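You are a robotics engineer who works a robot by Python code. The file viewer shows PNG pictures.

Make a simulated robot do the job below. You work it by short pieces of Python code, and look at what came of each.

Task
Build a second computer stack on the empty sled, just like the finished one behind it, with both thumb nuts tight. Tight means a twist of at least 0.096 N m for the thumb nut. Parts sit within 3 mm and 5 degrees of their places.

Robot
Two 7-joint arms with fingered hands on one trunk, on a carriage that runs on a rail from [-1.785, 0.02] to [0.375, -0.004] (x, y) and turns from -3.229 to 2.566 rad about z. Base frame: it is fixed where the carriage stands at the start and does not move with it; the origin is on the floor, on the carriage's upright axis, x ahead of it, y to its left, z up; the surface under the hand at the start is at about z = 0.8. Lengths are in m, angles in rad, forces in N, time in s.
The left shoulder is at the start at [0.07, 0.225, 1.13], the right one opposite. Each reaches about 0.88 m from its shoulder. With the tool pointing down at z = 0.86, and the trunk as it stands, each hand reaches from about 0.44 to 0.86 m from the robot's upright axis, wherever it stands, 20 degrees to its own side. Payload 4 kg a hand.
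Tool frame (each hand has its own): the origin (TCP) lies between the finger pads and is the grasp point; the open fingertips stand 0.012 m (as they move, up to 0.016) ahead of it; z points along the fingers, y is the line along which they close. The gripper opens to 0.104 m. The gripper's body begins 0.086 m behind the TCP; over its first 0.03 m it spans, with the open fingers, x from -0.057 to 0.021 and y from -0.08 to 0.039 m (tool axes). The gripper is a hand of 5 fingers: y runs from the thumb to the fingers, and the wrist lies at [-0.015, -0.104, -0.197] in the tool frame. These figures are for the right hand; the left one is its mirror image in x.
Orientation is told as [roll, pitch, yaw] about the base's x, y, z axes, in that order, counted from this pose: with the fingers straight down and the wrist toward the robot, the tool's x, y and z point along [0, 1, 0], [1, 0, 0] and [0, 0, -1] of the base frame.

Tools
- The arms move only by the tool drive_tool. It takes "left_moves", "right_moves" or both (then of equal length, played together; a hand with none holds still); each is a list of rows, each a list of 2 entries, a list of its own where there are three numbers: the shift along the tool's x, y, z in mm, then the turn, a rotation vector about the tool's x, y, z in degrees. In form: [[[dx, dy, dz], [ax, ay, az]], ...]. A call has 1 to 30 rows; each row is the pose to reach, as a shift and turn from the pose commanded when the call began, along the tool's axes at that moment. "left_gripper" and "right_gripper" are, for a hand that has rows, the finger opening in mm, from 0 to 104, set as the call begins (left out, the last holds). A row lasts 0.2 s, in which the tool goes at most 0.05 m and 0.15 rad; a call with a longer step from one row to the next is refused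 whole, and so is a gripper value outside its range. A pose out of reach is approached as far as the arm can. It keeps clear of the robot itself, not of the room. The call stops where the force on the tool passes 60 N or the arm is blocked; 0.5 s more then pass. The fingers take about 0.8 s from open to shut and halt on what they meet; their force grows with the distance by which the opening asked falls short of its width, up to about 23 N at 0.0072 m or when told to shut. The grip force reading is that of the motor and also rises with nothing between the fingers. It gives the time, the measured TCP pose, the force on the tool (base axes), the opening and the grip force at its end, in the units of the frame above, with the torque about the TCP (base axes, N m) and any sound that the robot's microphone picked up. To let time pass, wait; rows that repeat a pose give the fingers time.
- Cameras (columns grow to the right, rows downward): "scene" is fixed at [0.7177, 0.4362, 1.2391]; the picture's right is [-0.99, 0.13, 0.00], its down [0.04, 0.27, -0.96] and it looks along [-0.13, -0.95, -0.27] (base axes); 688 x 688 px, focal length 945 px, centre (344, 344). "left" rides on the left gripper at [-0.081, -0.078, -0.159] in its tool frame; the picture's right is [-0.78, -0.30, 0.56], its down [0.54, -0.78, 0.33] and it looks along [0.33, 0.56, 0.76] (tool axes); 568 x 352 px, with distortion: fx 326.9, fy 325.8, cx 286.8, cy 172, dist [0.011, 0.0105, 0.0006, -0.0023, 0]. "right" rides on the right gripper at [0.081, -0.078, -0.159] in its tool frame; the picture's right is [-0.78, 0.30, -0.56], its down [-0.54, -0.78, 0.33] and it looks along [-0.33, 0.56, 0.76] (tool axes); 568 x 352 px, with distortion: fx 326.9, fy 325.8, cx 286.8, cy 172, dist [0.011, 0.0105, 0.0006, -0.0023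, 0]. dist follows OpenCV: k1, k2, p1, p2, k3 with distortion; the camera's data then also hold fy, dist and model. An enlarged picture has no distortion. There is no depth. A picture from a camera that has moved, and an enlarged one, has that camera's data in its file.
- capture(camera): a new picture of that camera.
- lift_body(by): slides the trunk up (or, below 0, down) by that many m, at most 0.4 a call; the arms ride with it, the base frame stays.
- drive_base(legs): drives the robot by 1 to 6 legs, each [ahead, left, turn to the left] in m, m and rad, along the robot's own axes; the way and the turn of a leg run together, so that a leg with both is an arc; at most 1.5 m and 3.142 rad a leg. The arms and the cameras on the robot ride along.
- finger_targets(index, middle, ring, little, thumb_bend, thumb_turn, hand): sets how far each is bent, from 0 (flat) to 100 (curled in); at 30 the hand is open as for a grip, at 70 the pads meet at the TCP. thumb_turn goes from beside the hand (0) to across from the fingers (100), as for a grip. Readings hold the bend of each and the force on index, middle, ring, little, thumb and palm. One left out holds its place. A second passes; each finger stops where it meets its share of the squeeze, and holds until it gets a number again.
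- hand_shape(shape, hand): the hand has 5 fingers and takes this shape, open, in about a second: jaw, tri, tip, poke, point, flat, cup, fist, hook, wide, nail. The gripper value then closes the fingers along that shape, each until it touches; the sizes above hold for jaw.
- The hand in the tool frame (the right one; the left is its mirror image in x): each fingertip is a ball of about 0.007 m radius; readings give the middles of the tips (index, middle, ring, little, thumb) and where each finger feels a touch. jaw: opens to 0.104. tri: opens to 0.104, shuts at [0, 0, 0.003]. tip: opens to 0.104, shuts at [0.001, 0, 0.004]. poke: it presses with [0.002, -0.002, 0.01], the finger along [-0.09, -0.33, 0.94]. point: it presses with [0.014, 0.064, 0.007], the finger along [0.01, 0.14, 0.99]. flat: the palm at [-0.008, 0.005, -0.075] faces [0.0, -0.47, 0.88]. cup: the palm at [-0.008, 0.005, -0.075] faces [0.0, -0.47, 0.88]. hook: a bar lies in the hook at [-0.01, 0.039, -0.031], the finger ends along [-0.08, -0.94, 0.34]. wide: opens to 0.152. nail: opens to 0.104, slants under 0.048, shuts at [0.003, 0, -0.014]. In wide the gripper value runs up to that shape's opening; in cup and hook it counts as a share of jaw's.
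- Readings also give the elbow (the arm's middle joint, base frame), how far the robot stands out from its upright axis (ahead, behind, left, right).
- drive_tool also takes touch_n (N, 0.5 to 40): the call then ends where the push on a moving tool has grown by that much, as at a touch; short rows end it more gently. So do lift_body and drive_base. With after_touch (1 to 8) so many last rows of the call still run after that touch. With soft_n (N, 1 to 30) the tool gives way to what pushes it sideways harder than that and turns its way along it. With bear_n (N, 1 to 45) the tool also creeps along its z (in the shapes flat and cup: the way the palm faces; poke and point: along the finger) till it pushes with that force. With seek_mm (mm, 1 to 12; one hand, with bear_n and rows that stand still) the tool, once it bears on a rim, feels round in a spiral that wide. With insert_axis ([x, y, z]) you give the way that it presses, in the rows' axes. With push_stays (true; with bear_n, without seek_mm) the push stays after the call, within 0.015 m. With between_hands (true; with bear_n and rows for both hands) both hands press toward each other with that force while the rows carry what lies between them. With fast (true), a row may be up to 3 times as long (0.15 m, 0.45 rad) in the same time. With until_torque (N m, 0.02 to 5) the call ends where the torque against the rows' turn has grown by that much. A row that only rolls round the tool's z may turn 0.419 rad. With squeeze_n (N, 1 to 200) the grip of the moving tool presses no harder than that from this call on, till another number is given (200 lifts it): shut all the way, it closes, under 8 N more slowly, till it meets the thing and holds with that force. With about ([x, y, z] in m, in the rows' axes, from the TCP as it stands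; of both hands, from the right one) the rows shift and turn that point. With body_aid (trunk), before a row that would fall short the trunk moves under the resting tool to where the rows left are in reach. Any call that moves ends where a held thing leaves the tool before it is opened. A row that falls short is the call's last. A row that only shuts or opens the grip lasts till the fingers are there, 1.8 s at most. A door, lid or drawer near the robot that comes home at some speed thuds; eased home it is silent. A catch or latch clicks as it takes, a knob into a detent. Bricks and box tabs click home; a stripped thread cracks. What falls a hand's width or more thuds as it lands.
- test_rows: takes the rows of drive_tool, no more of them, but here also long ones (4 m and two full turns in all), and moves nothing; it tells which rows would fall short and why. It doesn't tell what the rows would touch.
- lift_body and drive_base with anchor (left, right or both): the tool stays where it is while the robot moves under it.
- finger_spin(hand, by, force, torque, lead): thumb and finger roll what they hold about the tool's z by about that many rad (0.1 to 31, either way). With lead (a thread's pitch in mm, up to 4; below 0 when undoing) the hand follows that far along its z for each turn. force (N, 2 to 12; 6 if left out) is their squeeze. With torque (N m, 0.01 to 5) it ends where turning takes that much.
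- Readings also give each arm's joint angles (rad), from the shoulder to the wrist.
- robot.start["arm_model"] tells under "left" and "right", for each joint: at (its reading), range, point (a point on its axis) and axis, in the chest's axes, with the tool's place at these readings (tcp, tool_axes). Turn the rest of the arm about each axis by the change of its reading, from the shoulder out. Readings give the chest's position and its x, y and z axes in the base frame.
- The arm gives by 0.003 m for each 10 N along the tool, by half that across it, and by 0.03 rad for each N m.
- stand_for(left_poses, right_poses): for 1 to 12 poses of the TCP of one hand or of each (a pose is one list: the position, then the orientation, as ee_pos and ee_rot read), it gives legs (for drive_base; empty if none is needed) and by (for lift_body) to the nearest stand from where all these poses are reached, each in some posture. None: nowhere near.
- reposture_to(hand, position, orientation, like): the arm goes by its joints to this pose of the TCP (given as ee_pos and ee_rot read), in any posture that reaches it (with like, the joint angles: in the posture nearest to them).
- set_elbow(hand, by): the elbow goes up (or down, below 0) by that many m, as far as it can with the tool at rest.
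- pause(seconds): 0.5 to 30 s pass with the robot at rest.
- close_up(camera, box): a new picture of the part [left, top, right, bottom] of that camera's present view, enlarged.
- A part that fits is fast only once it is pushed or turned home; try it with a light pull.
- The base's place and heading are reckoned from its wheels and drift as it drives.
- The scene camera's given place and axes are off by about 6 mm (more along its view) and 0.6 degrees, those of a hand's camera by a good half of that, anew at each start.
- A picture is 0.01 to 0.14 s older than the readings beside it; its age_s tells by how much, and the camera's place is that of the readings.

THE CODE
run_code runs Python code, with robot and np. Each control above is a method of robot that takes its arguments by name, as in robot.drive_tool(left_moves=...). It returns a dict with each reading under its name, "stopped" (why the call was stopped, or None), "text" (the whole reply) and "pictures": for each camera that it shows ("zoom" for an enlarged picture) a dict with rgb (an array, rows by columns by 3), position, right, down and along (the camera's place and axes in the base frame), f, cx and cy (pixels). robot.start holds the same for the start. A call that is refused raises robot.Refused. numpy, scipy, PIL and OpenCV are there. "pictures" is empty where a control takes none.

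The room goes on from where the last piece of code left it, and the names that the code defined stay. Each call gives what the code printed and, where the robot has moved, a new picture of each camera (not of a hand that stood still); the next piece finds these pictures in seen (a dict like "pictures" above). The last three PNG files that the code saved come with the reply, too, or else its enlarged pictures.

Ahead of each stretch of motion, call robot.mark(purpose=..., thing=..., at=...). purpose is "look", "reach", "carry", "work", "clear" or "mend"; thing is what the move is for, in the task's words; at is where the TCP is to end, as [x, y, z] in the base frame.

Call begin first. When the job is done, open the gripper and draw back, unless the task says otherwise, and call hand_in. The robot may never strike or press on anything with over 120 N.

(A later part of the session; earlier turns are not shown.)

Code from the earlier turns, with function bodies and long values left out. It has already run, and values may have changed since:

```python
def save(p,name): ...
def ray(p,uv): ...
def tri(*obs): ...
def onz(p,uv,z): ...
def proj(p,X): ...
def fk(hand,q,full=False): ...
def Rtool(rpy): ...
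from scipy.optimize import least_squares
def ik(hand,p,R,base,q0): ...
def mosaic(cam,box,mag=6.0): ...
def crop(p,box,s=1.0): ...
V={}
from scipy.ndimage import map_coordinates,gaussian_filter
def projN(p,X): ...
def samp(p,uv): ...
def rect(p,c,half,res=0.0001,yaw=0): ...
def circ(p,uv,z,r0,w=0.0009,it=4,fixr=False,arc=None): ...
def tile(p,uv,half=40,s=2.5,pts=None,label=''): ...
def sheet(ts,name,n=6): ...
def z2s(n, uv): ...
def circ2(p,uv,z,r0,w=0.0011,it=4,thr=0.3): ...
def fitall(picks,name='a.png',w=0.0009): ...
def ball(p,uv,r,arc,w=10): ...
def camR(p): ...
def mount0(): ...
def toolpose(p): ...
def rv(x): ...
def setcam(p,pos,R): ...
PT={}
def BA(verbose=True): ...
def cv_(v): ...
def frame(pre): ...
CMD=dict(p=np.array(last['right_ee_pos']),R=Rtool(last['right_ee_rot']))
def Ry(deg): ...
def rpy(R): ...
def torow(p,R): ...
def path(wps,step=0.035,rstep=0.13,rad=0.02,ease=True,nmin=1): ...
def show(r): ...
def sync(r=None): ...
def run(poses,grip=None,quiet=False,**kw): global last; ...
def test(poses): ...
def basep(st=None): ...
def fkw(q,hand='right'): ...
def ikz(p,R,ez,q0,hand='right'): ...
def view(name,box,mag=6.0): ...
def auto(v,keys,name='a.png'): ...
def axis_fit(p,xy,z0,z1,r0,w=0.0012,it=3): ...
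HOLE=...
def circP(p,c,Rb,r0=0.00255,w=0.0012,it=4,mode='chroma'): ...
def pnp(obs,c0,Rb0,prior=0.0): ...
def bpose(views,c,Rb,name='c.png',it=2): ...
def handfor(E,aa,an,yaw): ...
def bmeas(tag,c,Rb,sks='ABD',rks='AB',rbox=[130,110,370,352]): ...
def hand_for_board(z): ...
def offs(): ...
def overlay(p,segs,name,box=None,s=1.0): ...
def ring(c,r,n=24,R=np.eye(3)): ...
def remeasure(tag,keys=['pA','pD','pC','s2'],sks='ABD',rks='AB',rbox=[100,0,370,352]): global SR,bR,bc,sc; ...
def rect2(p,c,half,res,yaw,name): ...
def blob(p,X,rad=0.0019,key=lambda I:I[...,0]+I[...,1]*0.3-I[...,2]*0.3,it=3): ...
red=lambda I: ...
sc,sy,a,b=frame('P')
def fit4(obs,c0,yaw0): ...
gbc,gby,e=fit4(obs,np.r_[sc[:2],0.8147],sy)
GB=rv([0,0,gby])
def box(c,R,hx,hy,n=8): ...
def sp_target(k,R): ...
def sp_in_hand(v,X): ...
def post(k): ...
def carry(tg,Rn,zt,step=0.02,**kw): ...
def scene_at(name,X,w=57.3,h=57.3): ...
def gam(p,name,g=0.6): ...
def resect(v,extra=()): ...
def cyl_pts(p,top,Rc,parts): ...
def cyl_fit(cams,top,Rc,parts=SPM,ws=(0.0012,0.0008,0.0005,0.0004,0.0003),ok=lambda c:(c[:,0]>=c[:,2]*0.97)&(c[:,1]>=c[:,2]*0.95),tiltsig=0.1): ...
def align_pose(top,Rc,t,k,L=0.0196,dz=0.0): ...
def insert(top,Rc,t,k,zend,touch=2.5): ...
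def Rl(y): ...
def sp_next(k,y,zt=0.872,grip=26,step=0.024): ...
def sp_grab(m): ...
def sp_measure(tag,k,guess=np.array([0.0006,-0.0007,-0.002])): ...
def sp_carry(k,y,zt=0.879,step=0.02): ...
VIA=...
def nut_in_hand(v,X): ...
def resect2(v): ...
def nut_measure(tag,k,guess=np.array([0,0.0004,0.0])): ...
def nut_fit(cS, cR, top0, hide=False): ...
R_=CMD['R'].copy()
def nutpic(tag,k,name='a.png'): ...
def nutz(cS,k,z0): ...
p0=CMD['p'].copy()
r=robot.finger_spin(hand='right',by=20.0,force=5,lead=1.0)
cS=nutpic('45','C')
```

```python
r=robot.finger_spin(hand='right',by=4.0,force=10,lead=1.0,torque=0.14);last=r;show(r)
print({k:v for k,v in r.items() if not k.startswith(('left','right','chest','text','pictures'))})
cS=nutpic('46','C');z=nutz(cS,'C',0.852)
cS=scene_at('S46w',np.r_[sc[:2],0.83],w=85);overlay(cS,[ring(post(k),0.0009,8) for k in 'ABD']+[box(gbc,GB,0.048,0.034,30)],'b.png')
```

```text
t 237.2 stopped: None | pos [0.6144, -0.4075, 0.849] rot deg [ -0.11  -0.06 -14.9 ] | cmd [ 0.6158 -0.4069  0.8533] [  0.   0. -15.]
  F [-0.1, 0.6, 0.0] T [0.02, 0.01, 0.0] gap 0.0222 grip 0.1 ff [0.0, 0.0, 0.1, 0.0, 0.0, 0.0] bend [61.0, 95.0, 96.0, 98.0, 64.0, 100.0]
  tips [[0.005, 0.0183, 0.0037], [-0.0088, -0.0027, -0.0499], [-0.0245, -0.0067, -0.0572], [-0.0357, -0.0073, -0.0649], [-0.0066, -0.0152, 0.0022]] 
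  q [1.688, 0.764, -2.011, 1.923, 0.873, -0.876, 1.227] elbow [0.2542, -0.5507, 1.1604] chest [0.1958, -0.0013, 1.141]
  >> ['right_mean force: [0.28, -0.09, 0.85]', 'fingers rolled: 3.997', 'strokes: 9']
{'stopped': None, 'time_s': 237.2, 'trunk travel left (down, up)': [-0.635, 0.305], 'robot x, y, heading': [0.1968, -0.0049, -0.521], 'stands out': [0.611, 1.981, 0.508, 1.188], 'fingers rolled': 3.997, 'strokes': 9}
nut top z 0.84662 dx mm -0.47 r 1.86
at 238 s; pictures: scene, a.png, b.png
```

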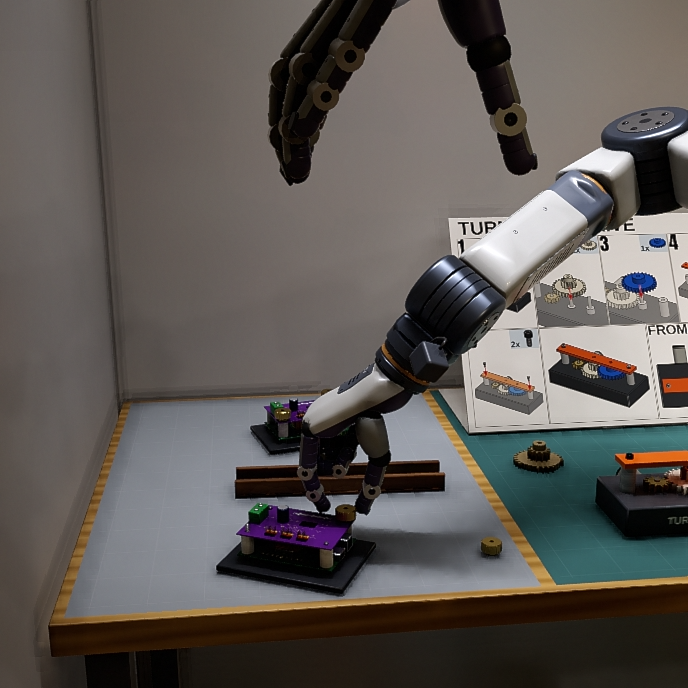

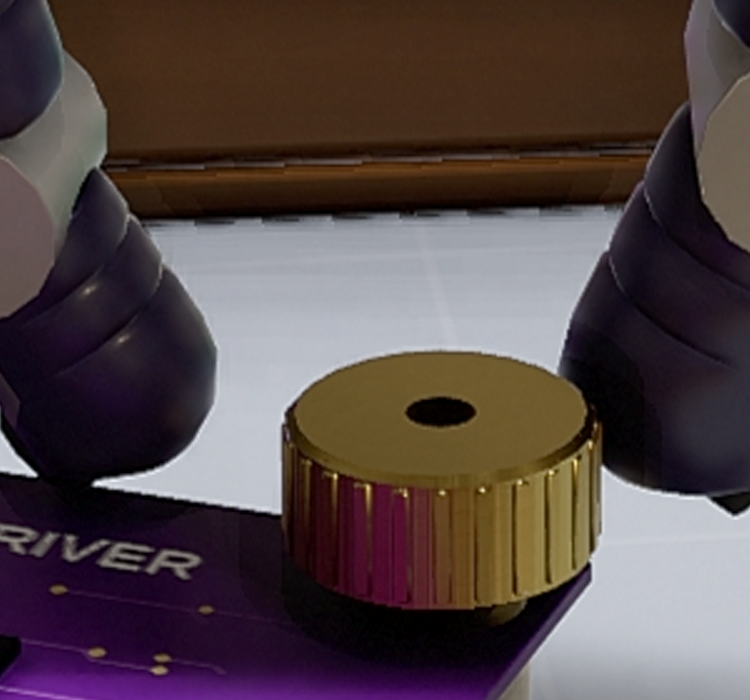

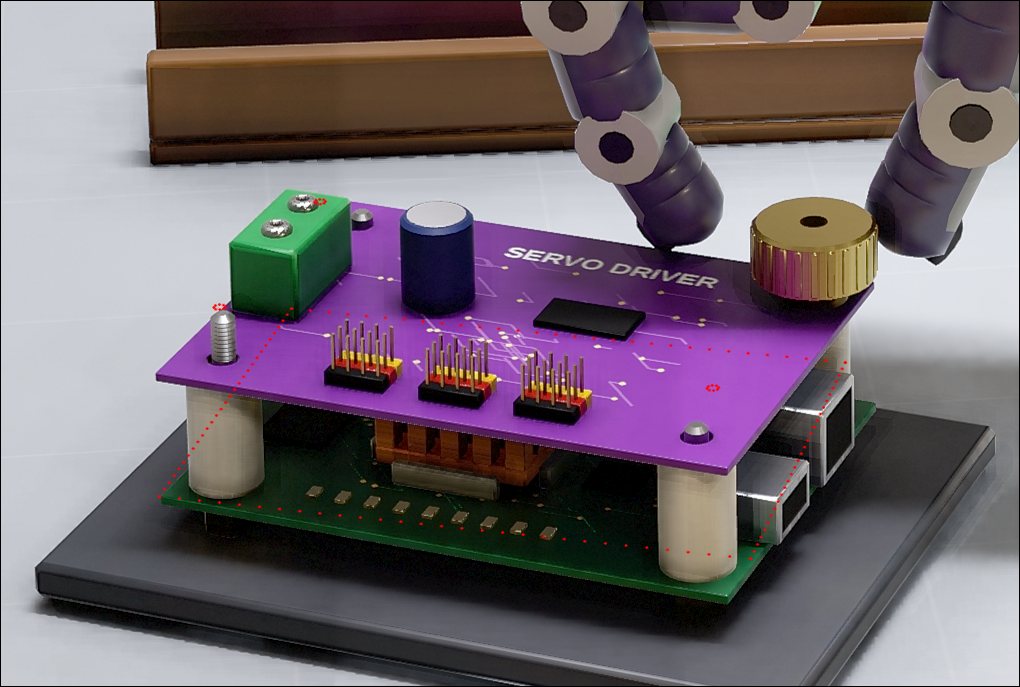

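```python
sync()
view('R47',[110,60,370,352],4.0);gam(V['R47'],'b.png',0.8)
cS=cv_('S46w')
tips={'A':(223,313),'B':(362,211),'D':(697,424)}
obs=[(cS,HOLE[k]+[0,0,post(k)[2]-0.84],np.array(u,float)) for k,u in tips.items()]
def fit3(obs,c0,yaw0):
    def f(x): return np.concatenate([(projN(p,np.r_[x[:2],c0[2]]+rv([0,0,x[2]])@m)-uv)*((c0-p['position'])@p['along'])/p['f']*1000 for p,m,uv in obs])
    s=least_squares(f,np.r_[c0[:2],yaw0],x_scale=0.001);return np.r_[s.x[:2],c0[2]],s.x[2],np.round(s.fun,2)
c1,y1,e=fit3(obs,np.r_[sc[:2],0.84],sy);print(c1,np.degrees(y1),e,'moved',(c1-sc)[:2]*1000)
sc0,sy0=sc.copy(),sy
sc,sy=c1,y1;SR=rv([0,0,sy]);print([post(k) for k in 'ABCD'])
cS=cv_('S46');z=nutz(cS,'C',0.853)
```

```text
[ 0.6611 -0.3879  0.84  ] -27.621883249238923 [ 0.01 -0.08 -0.02  0.07  0.01  0.02] moved [-1.5508  8.3708]
[array([ 0.7086, -0.3834,  0.8449]), array([ 0.6845, -0.4295,  0.8393]), array([ 0.6136, -0.3924,  0.8449]), array([ 0.6377, -0.3463,  0.8393])]
nut top z 0.85007 dx mm 0.1 r 2.25
at 238 s; pictures: b.png
```

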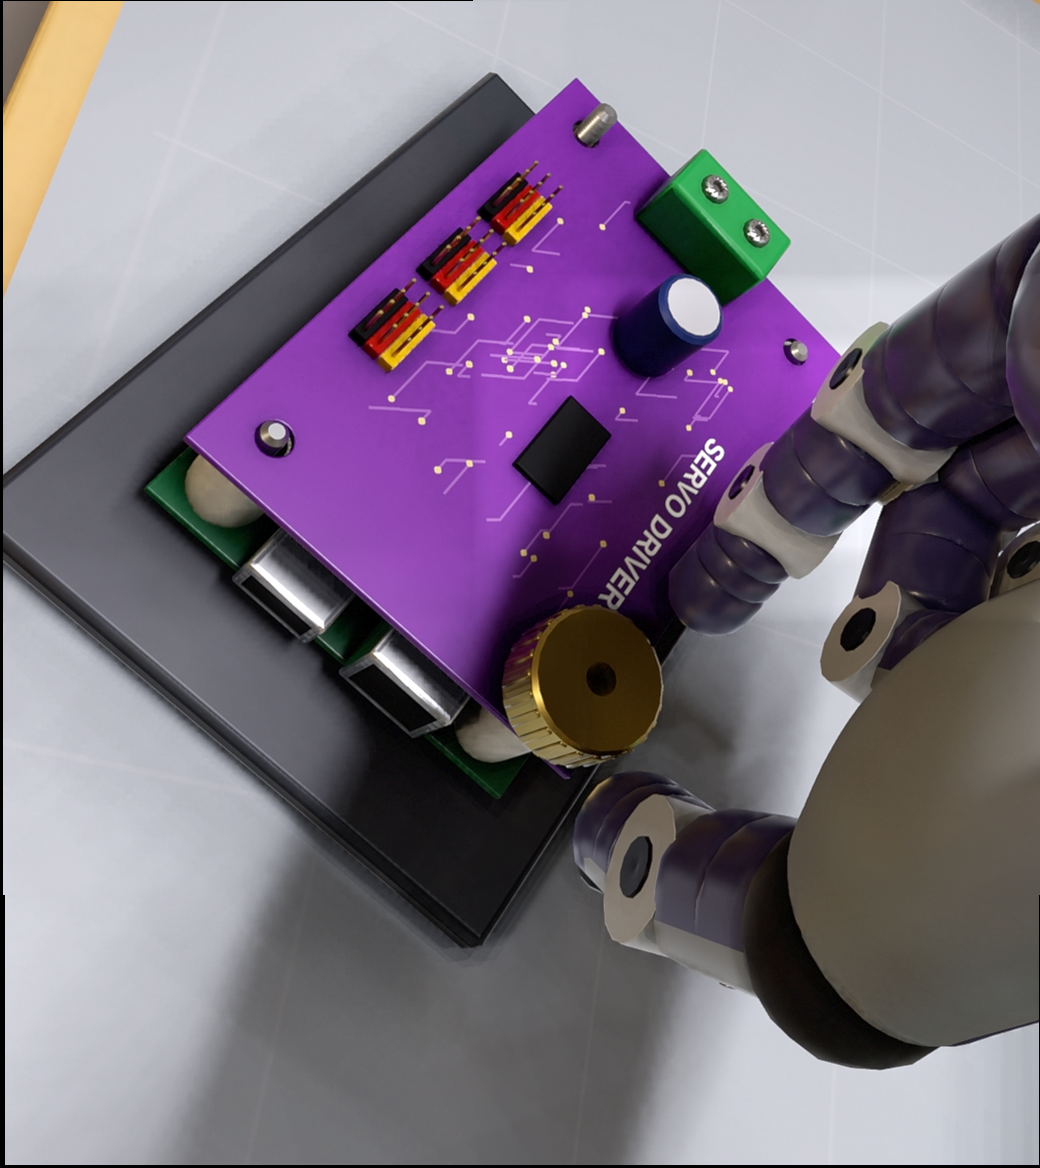

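```python
PADW=[]
cR,t,R=resect('R47',[(post(k),np.array(u,float)) for k,u in dict(A=(606,113),B=(798,351),D=(277,433)).items()])
X,e,r1,r2=nut_fit(cS,cR,np.r_[post('C')[:2],0.8501]);print(X,e,post('C'),t,CMD['p'])
d=np.r_[X[:2],0.8501-0.0003]-R@np.array([0,0.0002,0])-t;print(d)
robot.mark(purpose='mend',thing='thumb nut',at=(CMD['p']+d).tolist())
p0=CMD['p'].copy();R_=CMD['R'].copy()
r=run([(p0+d*s,R_) for s in (0,0.25,0.6,0.9,1)],grip=38)
view('R48',[220,170,340,300],5.0);gam(V['R48'],'b.png',0.8)
m=nut_in_hand('R48',X)
cS=nutpic('48','C');z=nutz(cS,'C',0.853)
```

```text
resect 3 [ 0.0382 -0.1434  1.6187 -0.688  -0.4836  0.033 ] rms 0.1193529328595109
[ 0.6136 -0.3929  0.8498] [0.0, 0.0] [ 0.6136 -0.3924  0.8449] [ 0.6146 -0.4075  0.8509] [ 0.6144 -0.4075  0.849 ]
[-0.0012  0.0147 -0.0011]
t 239.6 stopped: None | pos [0.6144, -0.3932, 0.8482] rot deg [ -0.17  -0.29 -15.01] | cmd [ 0.6132 -0.3928  0.8479] [ -0.11  -0.06 -14.9 ]
  F [1.0, -1.7, 2.4] T [-0.07, -0.06, -0.05] gap 0.0381 grip 0.0 ff [2.6, 0.0, 0.0, 0.0, 0.0, 0.0] bend [54.0, 93.0, 95.0, 96.0, 56.0, 100.0]
  tips [[-0.0001, 0.0263, 0.0047], [-0.0091, -0.0033, -0.0475], [-0.0257, -0.0063, -0.0561], [-0.036, -0.0078, -0.0615], [-0.0002, -0.0272, 0.0032]] 
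  q [1.676, 0.744, -1.998, 1.946, 0.845, -0.909, 1.271] elbow [0.2649, -0.5516, 1.1598] chest [0.1956, -0.0012, 1.141]
  >> ['right_touch: [[0.0031, 0.0291, 0.0121], -, -, -, -]', "right joints allow a turn about the tool's z of: [2.269, -0.524]", 'heard: snap']
nut top [ 0.613  -0.3919  0.8498] r 2.24 in tool [ 0.0007 -0.0018 -0.0014]
nut top z 0.85009 dx mm 0.1 r 2.23
at 240 s; pictures: scene, right, b.png, c.png, a.png
```

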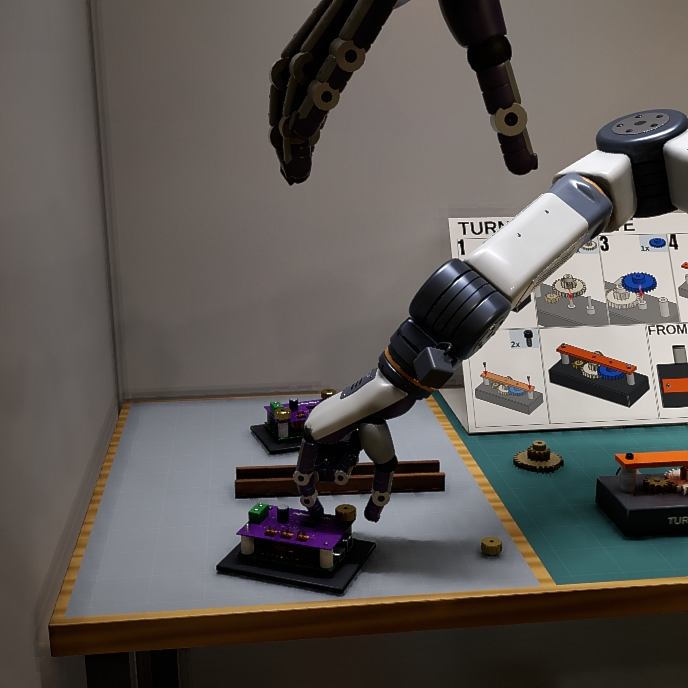

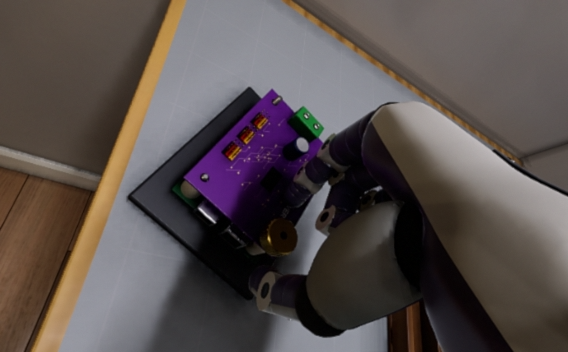

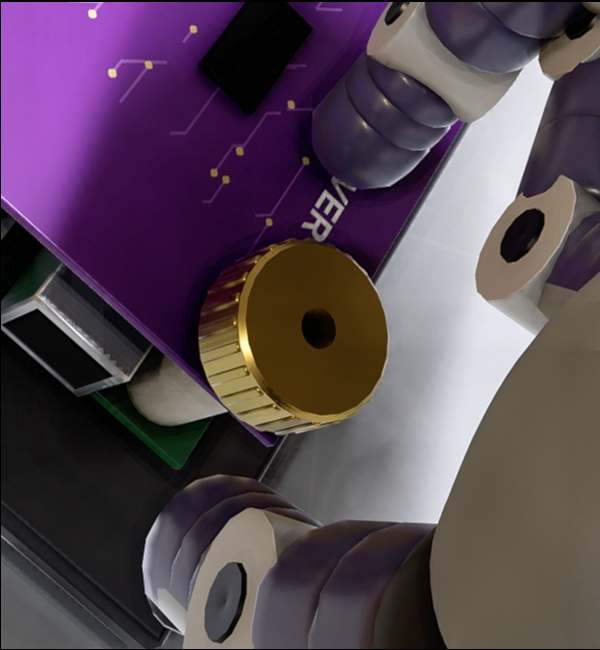

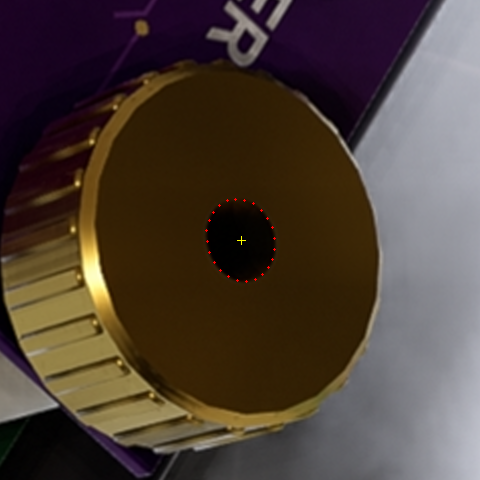

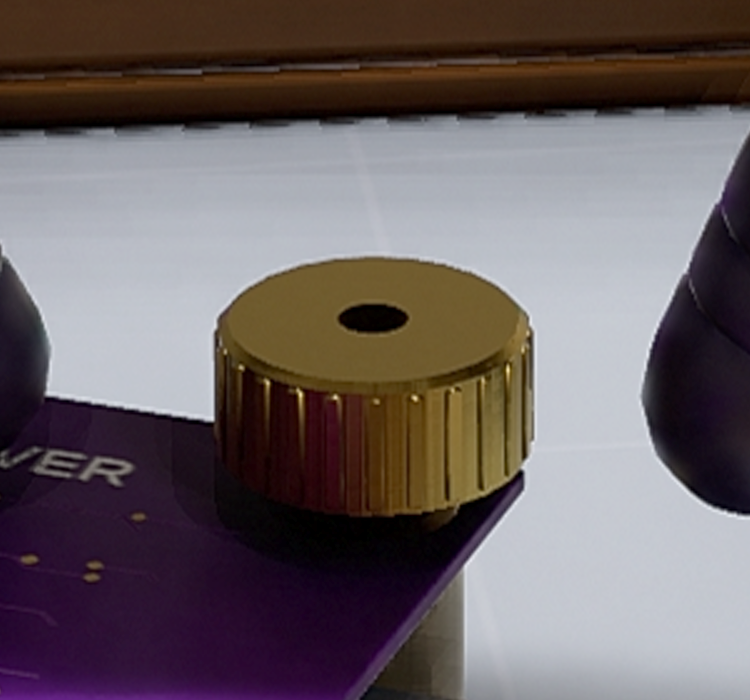

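```python
cS=scene_at('S49',np.r_[sc[:2],0.83],w=85);gam(crop(cS,[0,60,1020,688],1.3),'a.png',0.7)
view('R49',[110,60,370,330],4.0);gam(V['R49'],'b.png',0.7)
print(last['text'])
print([projN(cS,post(k))*1.3-[0,78] for k in 'ABD'])
```

```text
time_s: 239.6
left_ee_pos: [0.6228, -0.0495, 1.205]
left_ee_rot: [-0.003, -0.004, 0.001]
left_contact_force: [-0.3, 0.2, -0.7]
left_torque: [-0.02, 0.0, 0.0]
left_finger_gap: 0.1037
left_grip_force: 0.1
left_shape: jaw
left_bend: [30.0, 30.0, 30.0, 30.0, 30.0, 97.0]
left_finger forces: [0.0, 0.0, 0.1, 0.1, 0.0, 0.0]
left_fingertips: [[-0.0058, 0.0583, 0.0036], [0.011, 0.0589, 0.0035], [0.0284, 0.0598, -0.0003], [0.0433, 0.0565, -0.0186], [-0.0009, -0.0602, 0.0018]]
left_joint angles: [2.346, 0.747, -1.47, 2.121, 1.756, -1.991, 1.812]
left_elbow: [0.6395, 0.2513, 1.3247]
right_ee_pos: [0.6144, -0.3932, 0.8482]
right_ee_rot: [-0.003, -0.005, -0.262]
right_contact_force: [1.0, -1.7, 2.4]
right_torque: [-0.07, -0.06, -0.05]
right_finger_gap: 0.0381
right_grip_force: 0.0
right_shape: tip
right_bend: [54.0, 93.0, 95.0, 96.0, 56.0, 100.0]
right_finger forces: [2.6, 0.0, 0.0, 0.0, 0.0, 0.0]
right_fingertips: [[-0.0001, 0.0263, 0.0047], [-0.0091, -0.0033, -0.0475], [-0.0257, -0.0063, -0.0561], [-0.036, -0.0078, -0.0615], [-0.0002, -0.0272, 0.0032]]
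right_touch: [[0.0031, 0.0291, 0.0121], -, -, -, -]
right_joint angles: [1.676, 0.744, -1.998, 1.946, 0.845, -0.909, 1.271]
right_elbow: [0.2649, -0.5516, 1.1598]
right joints allow a turn about the tool's z of: [2.269, -0.524]
trunk travel left (down, up): [-0.635, 0.305]
robot x, y, heading: [0.1968, -0.0049, -0.521]
stands out: [0.607, 1.981, 0.508, 1.188]
chest position: [0.1956, -0.0012, 1.141]
chest axes: [[0.8665, -0.4992, 0.0002], [0.4992, 0.8665, 0.0001], [-0.0002, 0.0, 1.0]]
heard: snap
[array([272.0599, 298.5997]), array([452.56  , 167.1675]), array([888.2709, 443.66  ])]
at 240 s; pictures: a.png, b.png
```

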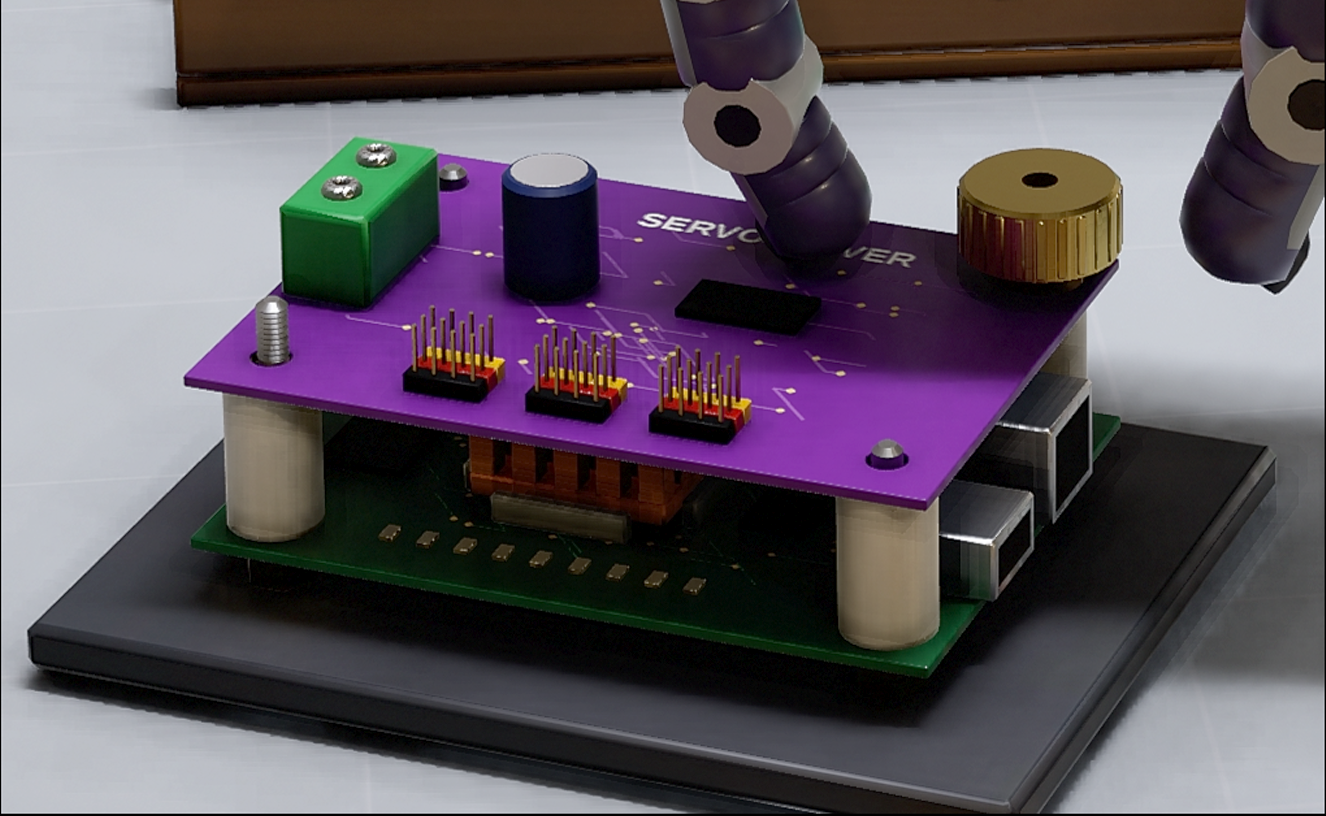

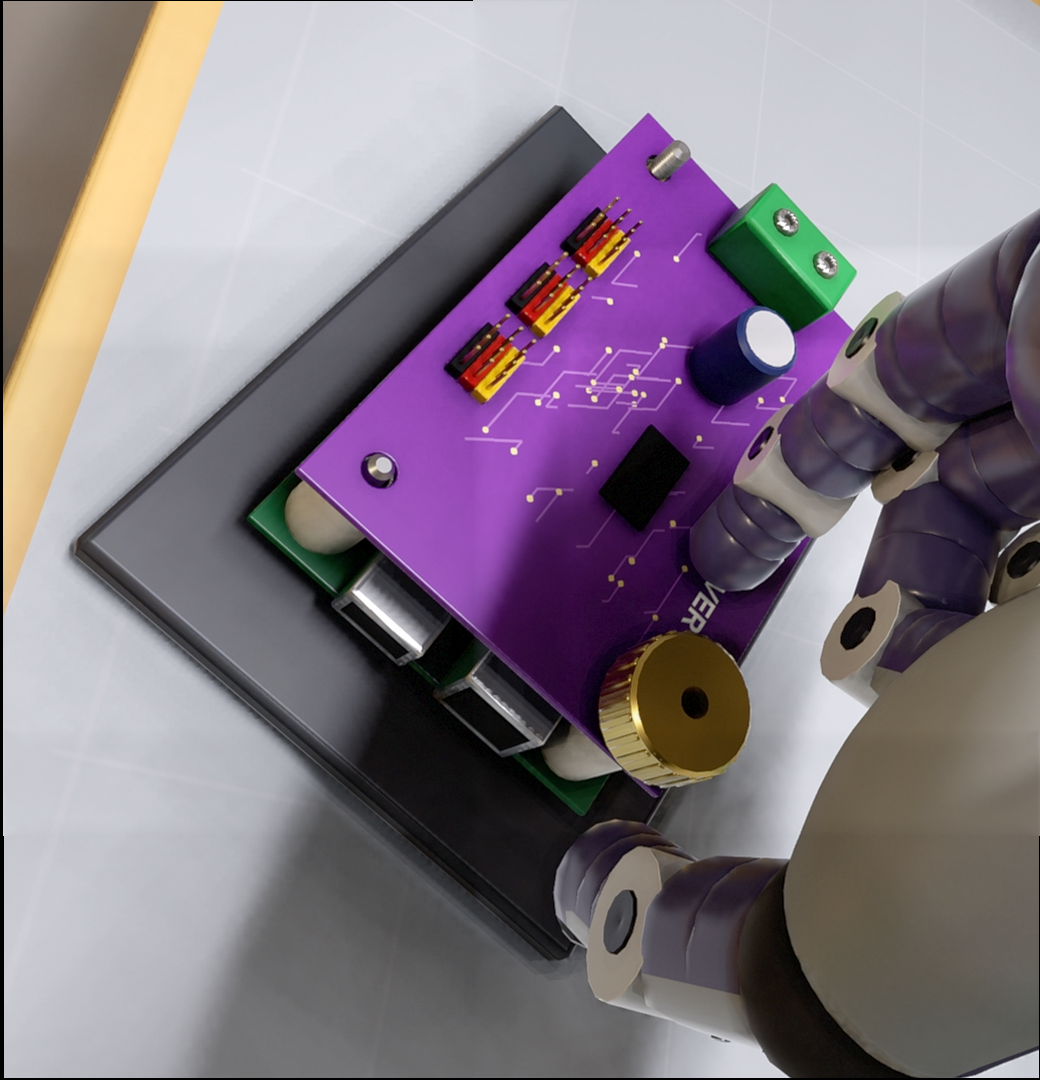

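```python
R3=rv([0,0,np.radians(-15)])@Rtool(np.radians([0,-3.0,0]))
p1=CMD['p']+CMD['R']@np.array([0.0007,-0.0019,0])+[0,0,0.0012]
robot.mark(purpose='reach',thing='thumb nut',at=p1.tolist())
r=run([(CMD['p']+[0,0,0.0012],R3),(p1,R3)])
view('R50',[220,170,340,300],5.0)
m=nut_in_hand('R50',np.r_[post('C')[:2],0.8500])
cS=nutpic('50','C')
```

```text
t 240.3 stopped: None | pos [0.6125, -0.3922, 0.8484] rot deg [  0.11  -2.75 -15.01] | cmd [ 0.6115 -0.3917  0.8491] [ -0.  -3. -15.]
  F [-0.1, -0.3, 0.2] T [0.0, 0.02, 0.01] gap 0.0376 grip 0.2 ff [0.0, 0.1, 0.1, 0.0, 0.0, 0.0] bend [55.0, 93.0, 95.0, 96.0, 56.0, 100.0]
  tips [[0.0003, 0.0249, 0.0038], [-0.0091, -0.0033, -0.0475], [-0.0257, -0.0063, -0.0561], [-0.036, -0.0078, -0.0615], [-0.0002, -0.0272, 0.0032]] 
  q [1.653, 0.766, -1.99, 1.979, 0.757, -0.909, 1.325] elbow [0.2577, -0.5546, 1.1551] chest [0.1957, -0.0013, 1.1409]
  >> ["right joints allow a turn about the tool's z of: [2.094, -0.524]", 'heard: pop']
nut top [ 0.6127 -0.393   0.85  ] r 2.25 in tool [-0.0011  0.0005 -0.0014]
at 241 s; pictures: scene, c.png, a.png
```

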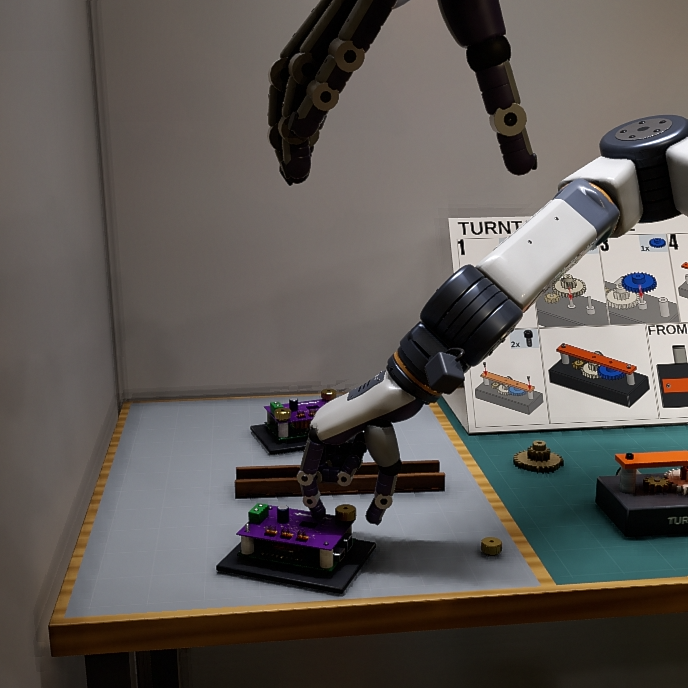

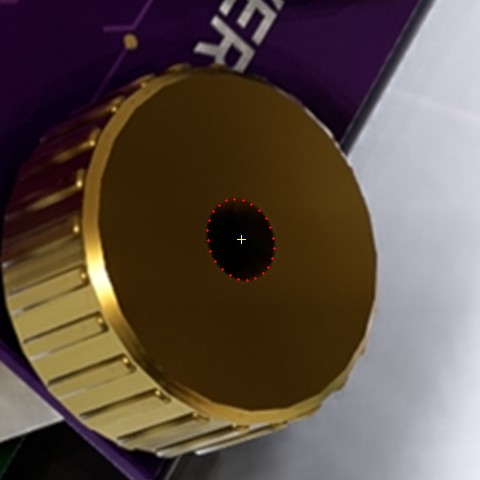

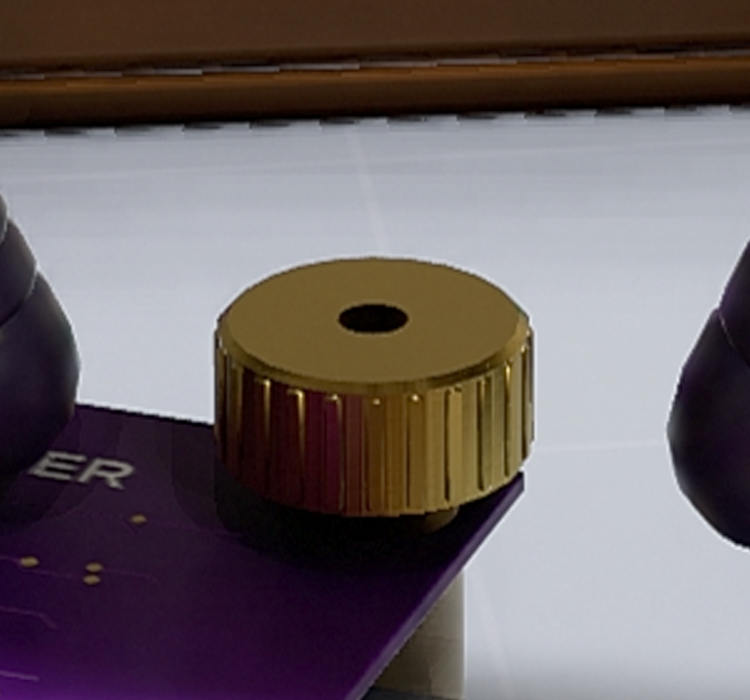

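```python
gam(crop(V['R7'],[100,0,620,330],2.2),'a.png',0.4)
V['S51']=mosaic('scene',[245,375,375,460]);V['S51b']=mosaic('scene',[225,490,375,585])
gam(crop(V['S51'],[60,60,740,440],1.9),'b.png',0.45);gam(crop(V['S51b'],[60,40,820,500],1.7),'c.png',0.45)
```

```text
at 241 s; pictures: a.png, b.png, c.png
```

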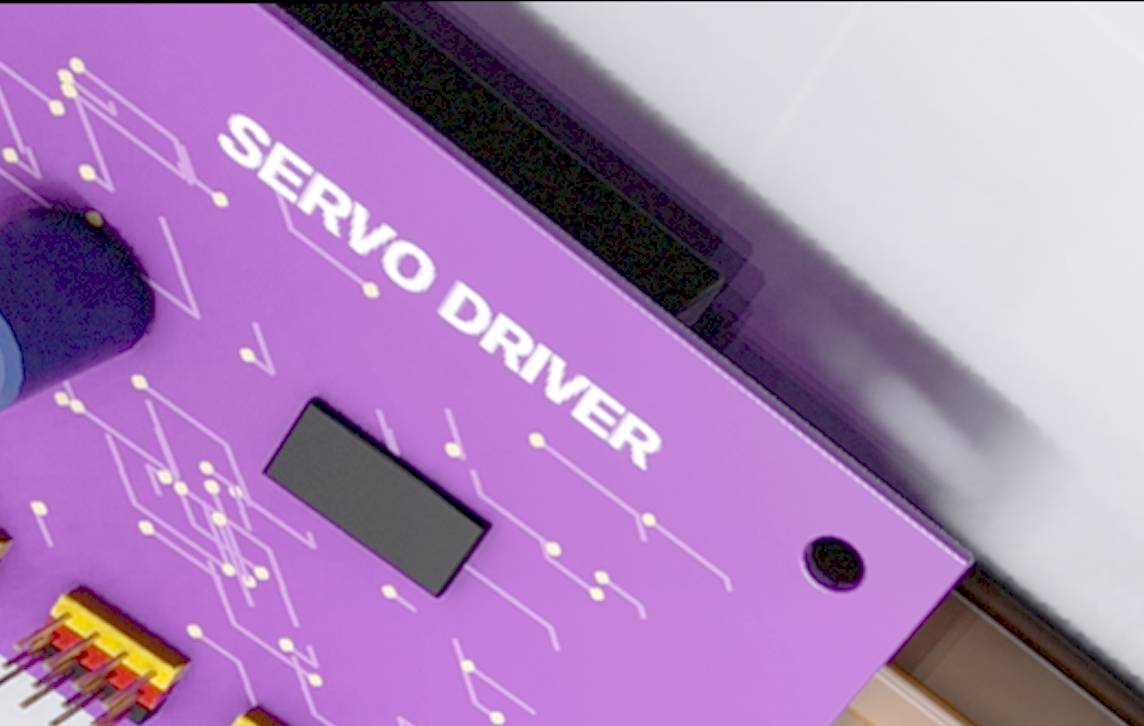

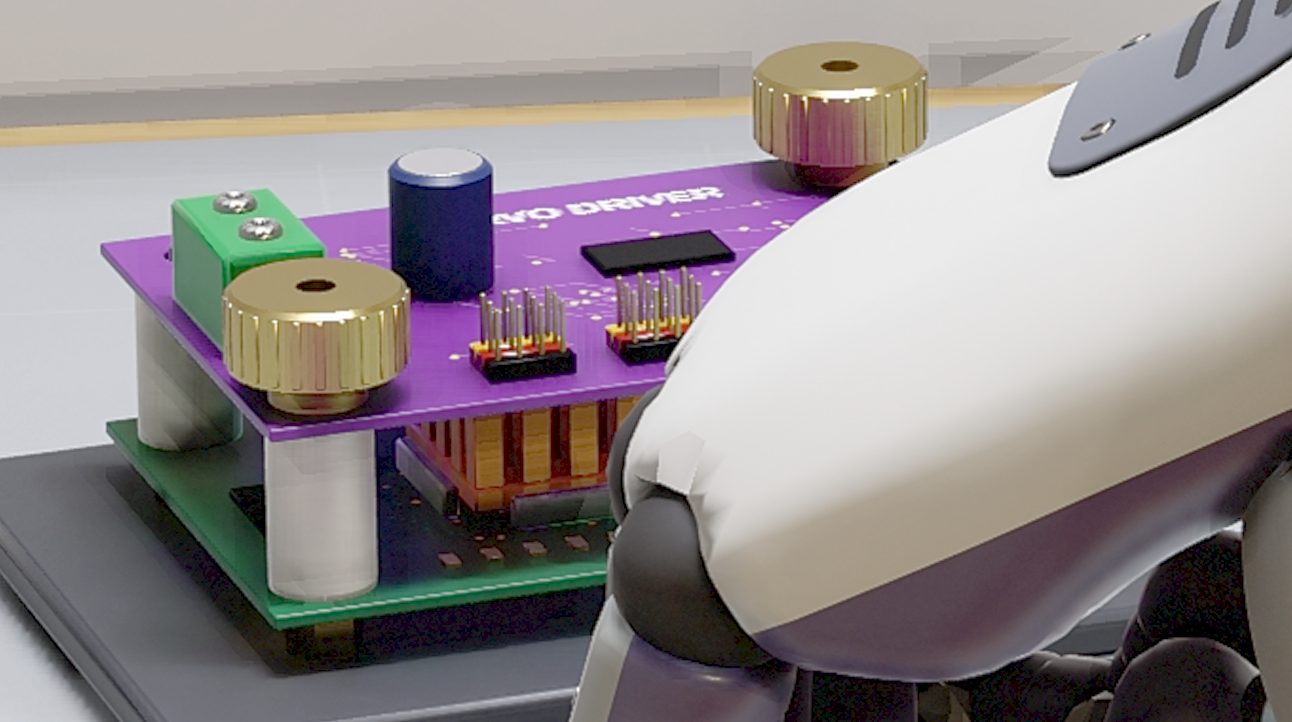

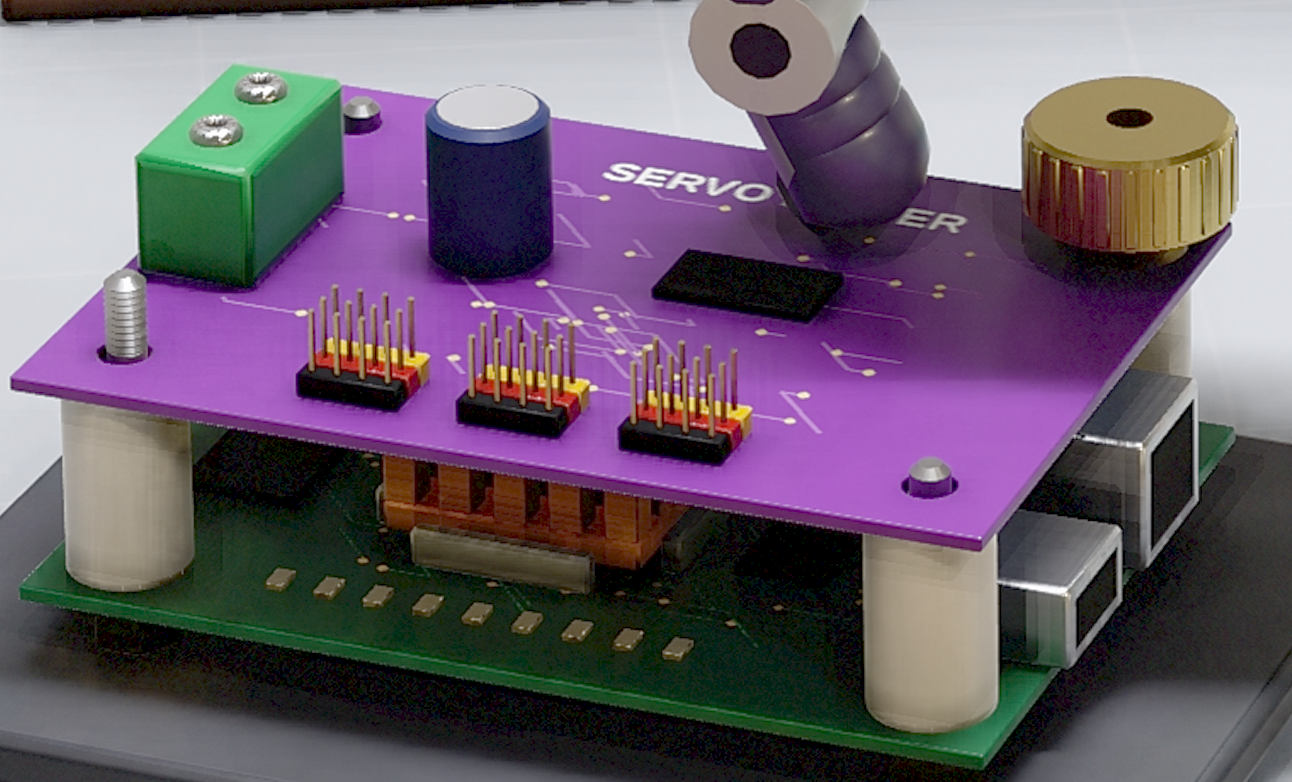

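```python
view('R51',[110,60,370,330],4.0)
VM=np.array([rv([0,0,-sy0])@(X-np.r_[sc0[:2],0.8368]) for X in VIA])
gk=lambda I:I[...,1]
def findvia(c,X,rng=0.0013):
    g=np.linspace(-rng,rng,27);P=X+g[None,:,None]*np.array([1.,0,0])+g[:,None,None]*np.array([0,1.,0])
    if c['cam']=='scene': P=X+g[None,:,None]*np.array([1.,0,0])+1.8*g[:,None,None]*np.array([0,1.,0])
    A=gaussian_filter(gk(samp(c,projN(c,P))),2);i,j=np.unravel_index(A.argmax(),A.shape)
    u=projN(c,P[i,j])
    k=c['f']/((X-c['position'])@c['along']);h=max(3,int(0.0009*k))
    for _ in range(3):
        gx,gy_=np.meshgrid(np.arange(-h,h+1),np.arange(-h,h+1));U=u+np.stack([gx,gy_],-1);I=gk(samp(c,U))
        w=np.clip(I-(np.median(I)+I.max())/2,0,None);u=(U*w[...,None]).sum((0,1))/w.sum()
    ci=samp(c,u[None])[0]
    return u,(I.max()>1.5*np.median(I) and ci[0]>0.9*ci[2])
def boardfit(cams,c0,yaw):
    c=np.array(c0);Rb=rv([0,0,yaw])
    for it in range(3):
        obs=[]
        for p in cams:
            for m in VM:
                X=c+Rb@m;u=projN(p,X);h,w=p['rgb'].shape[:2]
                if 20<u[0]<w-20 and 20<u[1]<h-20:
                    u,okk=findvia(p,X,0.0013 if it==0 else 0.0006)
                    if okk: obs.append((p,m,u))
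        def f(x):
            R_=rv(x[3:6])@Rb;return np.concatenate([(projN(p,c+x[:3]+R_@(m*(1+x[6])))-u)*((c-p['position'])@p['along'])/p['f']*1000 for p,m,u in obs])
        s=least_squares(f,np.zeros(7),x_scale=0.001,loss='cauchy',f_scale=0.1);c=c+s.x[:3];Rb=rv(s.x[3:6])@Rb
    return c,Rb,len(obs),np.median(np.abs(s.fun))
def tipfind(c,X):
    # flat top of a post: bright disc in a hand view
    return blob(c,X,0.0015,lambda I:I.sum(-1),3)
def report(nm,cS,cR,s_c,s_y,zt=0.8368):
    c,Rb,n,e=boardfit([cS,cR],np.r_[s_c[:2],zt],s_y)
    print(nm,'n',n,'res',round(e,3),'shift',np.round(rv([0,0,-s_y])@(c-s_c)*1000,2)[:2],'z at ABCD',[round((c+Rb@HOLE[k])[2]*1000,2) for k in 'ABCD'],'plug',round((c+Rb@np.array([0.005,-0.027,0]))[2]*1000,2))
    return c,Rb
def res_tips(v,s_c,s_y,picks):
    S_=rv([0,0,s_y]);ex=[(np.r_[(np.r_[s_c[:2],0]+S_@HOLE[k])[:2],0.8449 if k in 'AC' else 0.8393],np.array(u,float)) for k,u in picks.items()]
    return resect(v,ex)[0]
report('38',cv_('S38'),res_tips('R38',sc0,sy0,dict(A=(207,480),B=(522,191),D=(725,971),C=(973,616))),sc0,sy0)
report('47',cv_('S46w'),res_tips('R47',sc,sy,dict(A=(606,113),B=(798,351),D=(277,433))),sc,sy)
report('49',cv_('S49'),res_tips('R49',sc,sy,dict(A=(681,151),D=(382,464))),sc,sy)
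fcn=(PT['fA']+PT['fC'])/2;dv=PT['fA']-PT['fC'];fy=np.arctan2(dv[1],dv[0])-np.arctan2(52,80)
report('fin',cv_('S0'),cv_('R1'),fcn,fy,0.837)
print(PT['fA'],PT['fC'],tri((cv_('S0'),(820+919/1.6,60+249/1.6)),(cv_('R1'),(1150+443/1.6,30+566/1.6))))
gam(V['R51'],'b.png',0.7)
```

```text
resect 4 [-0.0604 -0.4688 -0.2035  0.015   0.8638  1.0526] rms 0.06801890171894565
38 n 34 res 0.042 shift [0.17 0.26] z at ABCD [np.float64(837.34), np.float64(837.34), np.float64(837.4), np.float64(837.4)] plug 837.37
resect 3 [ 0.0382 -0.1434  1.6187 -0.688  -0.4836  0.033 ] rms 0.1193529328595109
47 n 34 res 0.038 shift [1.19 0.36] z at ABCD [np.float64(837.26), np.float64(837.0), np.float64(837.03), np.float64(837.29)] plug 837.01
resect 2 [-0.1615  0.0237  2.1356 -0.1521 -0.4382  3.8089] rms 0.0933004442542918
49 n 34 res 0.038 shift [1.17 0.44] z at ABCD [np.float64(837.45), np.float64(837.12), np.float64(837.01), np.float64(837.33)] plug 837.07
fin n 32 res 0.023 shift [0.35 0.68] z at ABCD [np.float64(837.33), np.float64(837.19), np.float64(837.24), np.float64(837.38)] plug 837.21
[ 0.6552 -0.687   0.8503] [ 0.5893 -0.7561  0.8502] (array([ 0.5772, -0.7052,  0.8387]), [0.1, 0.1])
at 241 s; pictures: b.png
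```

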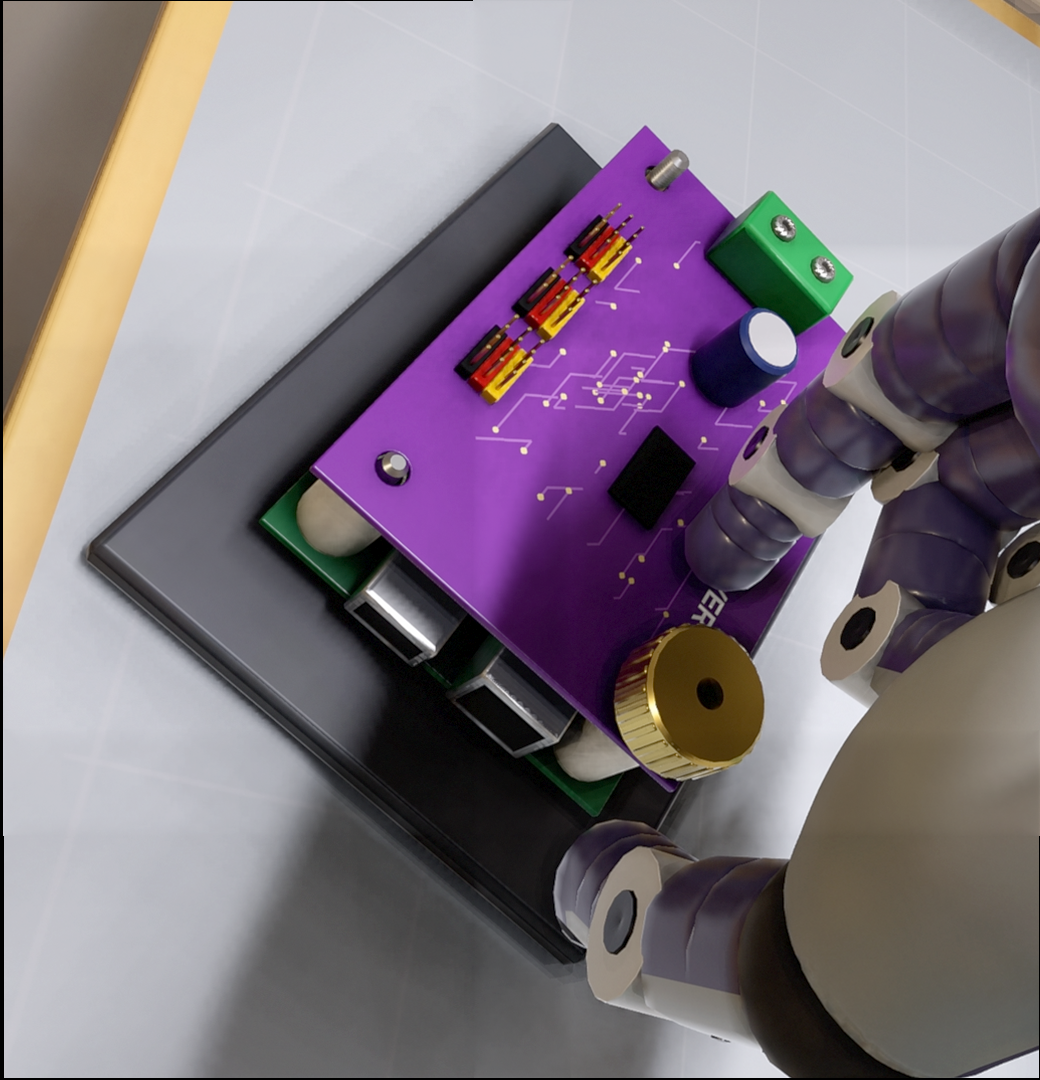

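```python
R4=rv([0,0,np.radians(-29)])@Rtool(np.radians([0,-3.0,0]))
p1=CMD['p'].copy()
robot.mark(purpose='reach',thing='purple board',at=(p1-[0,0,0.002]).tolist())
r=run(path([(p1,R4)],rstep=0.1),grip=72)
robot.mark(purpose='work',thing='purple board',at=(p1-[0,0,0.006]).tolist())
r=run([(p1-[0,0,z],R4) for z in (0.001,0.002,0.002,0.002,0.002,0.002,0.002,0.002)],bear_n=10)
cS=scene_at('S52',np.r_[sc[:2],0.83],w=85);gam(crop(cS,[0,60,1020,688],1.3),'a.png',0.7)
```

```text
t 242.0 stopped: None | pos [0.6127, -0.3912, 0.8492] rot deg [  0.    -2.98 -28.82] | cmd [ 0.6115 -0.3917  0.8491] [  0.  -3. -29.]
  F [0.3, -0.2, -0.4] T [-0.01, 0.0, -0.01] gap 0.0724 grip 0.1 ff [0.0, 0.0, 0.0, 0.1, 0.0, 0.0] bend [42.0, 93.0, 95.0, 96.0, 42.0, 100.0]
  tips [[0.0, 0.0432, 0.0038], [-0.0091, -0.0033, -0.0475], [-0.0257, -0.0063, -0.0561], [-0.036, -0.0078, -0.0615], [-0.0001, -0.044, 0.0026]] 
  q [1.63, 0.705, -1.96, 1.995, 0.716, -1.131, 1.576] elbow [0.2759, -0.5441, 1.1483] chest [0.1955, -0.0026, 1.1405]
  >> ["right joints allow a turn about the tool's z of: [1.92, -0.698]"]
t 244.1 stopped: None | pos [0.6132, -0.3923, 0.8459] rot deg [  0.    -4.07 -28.93] | cmd [ 0.6115 -0.3917  0.8471] [  0.  -3. -29.]
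  F [-4.1, 1.5, 9.9] T [-0.16, -0.35, -0.04] gap 0.0721 grip 0.2 ff [9.7, 0.0, 0.0, 0.0, 0.0, 0.0] bend [42.0, 93.0, 95.0, 96.0, 42.0, 100.0]
  tips [[-0.0003, 0.0422, 0.0038], [-0.0091, -0.0033, -0.0475], [-0.0257, -0.0063, -0.0561], [-0.036, -0.0078, -0.0615], [-0.0001, -0.044, 0.0026]] 
  q [1.611, 0.707, -1.96, 1.995, 0.675, -1.129, 1.593] elbow [0.2793, -0.5486, 1.1436] chest [0.1944, -0.0017, 1.1413]
  >> ['right_mean force: [-3.27, 0.98, 9.52]', 'right_touch: [[0.0029, 0.0458, 0.0104], -, -, -, -]', "right joints allow a turn about the tool's z of: [1.92, -0.873]", 'heard: snap']
at 244 s; pictures: scene, right, a.png
```

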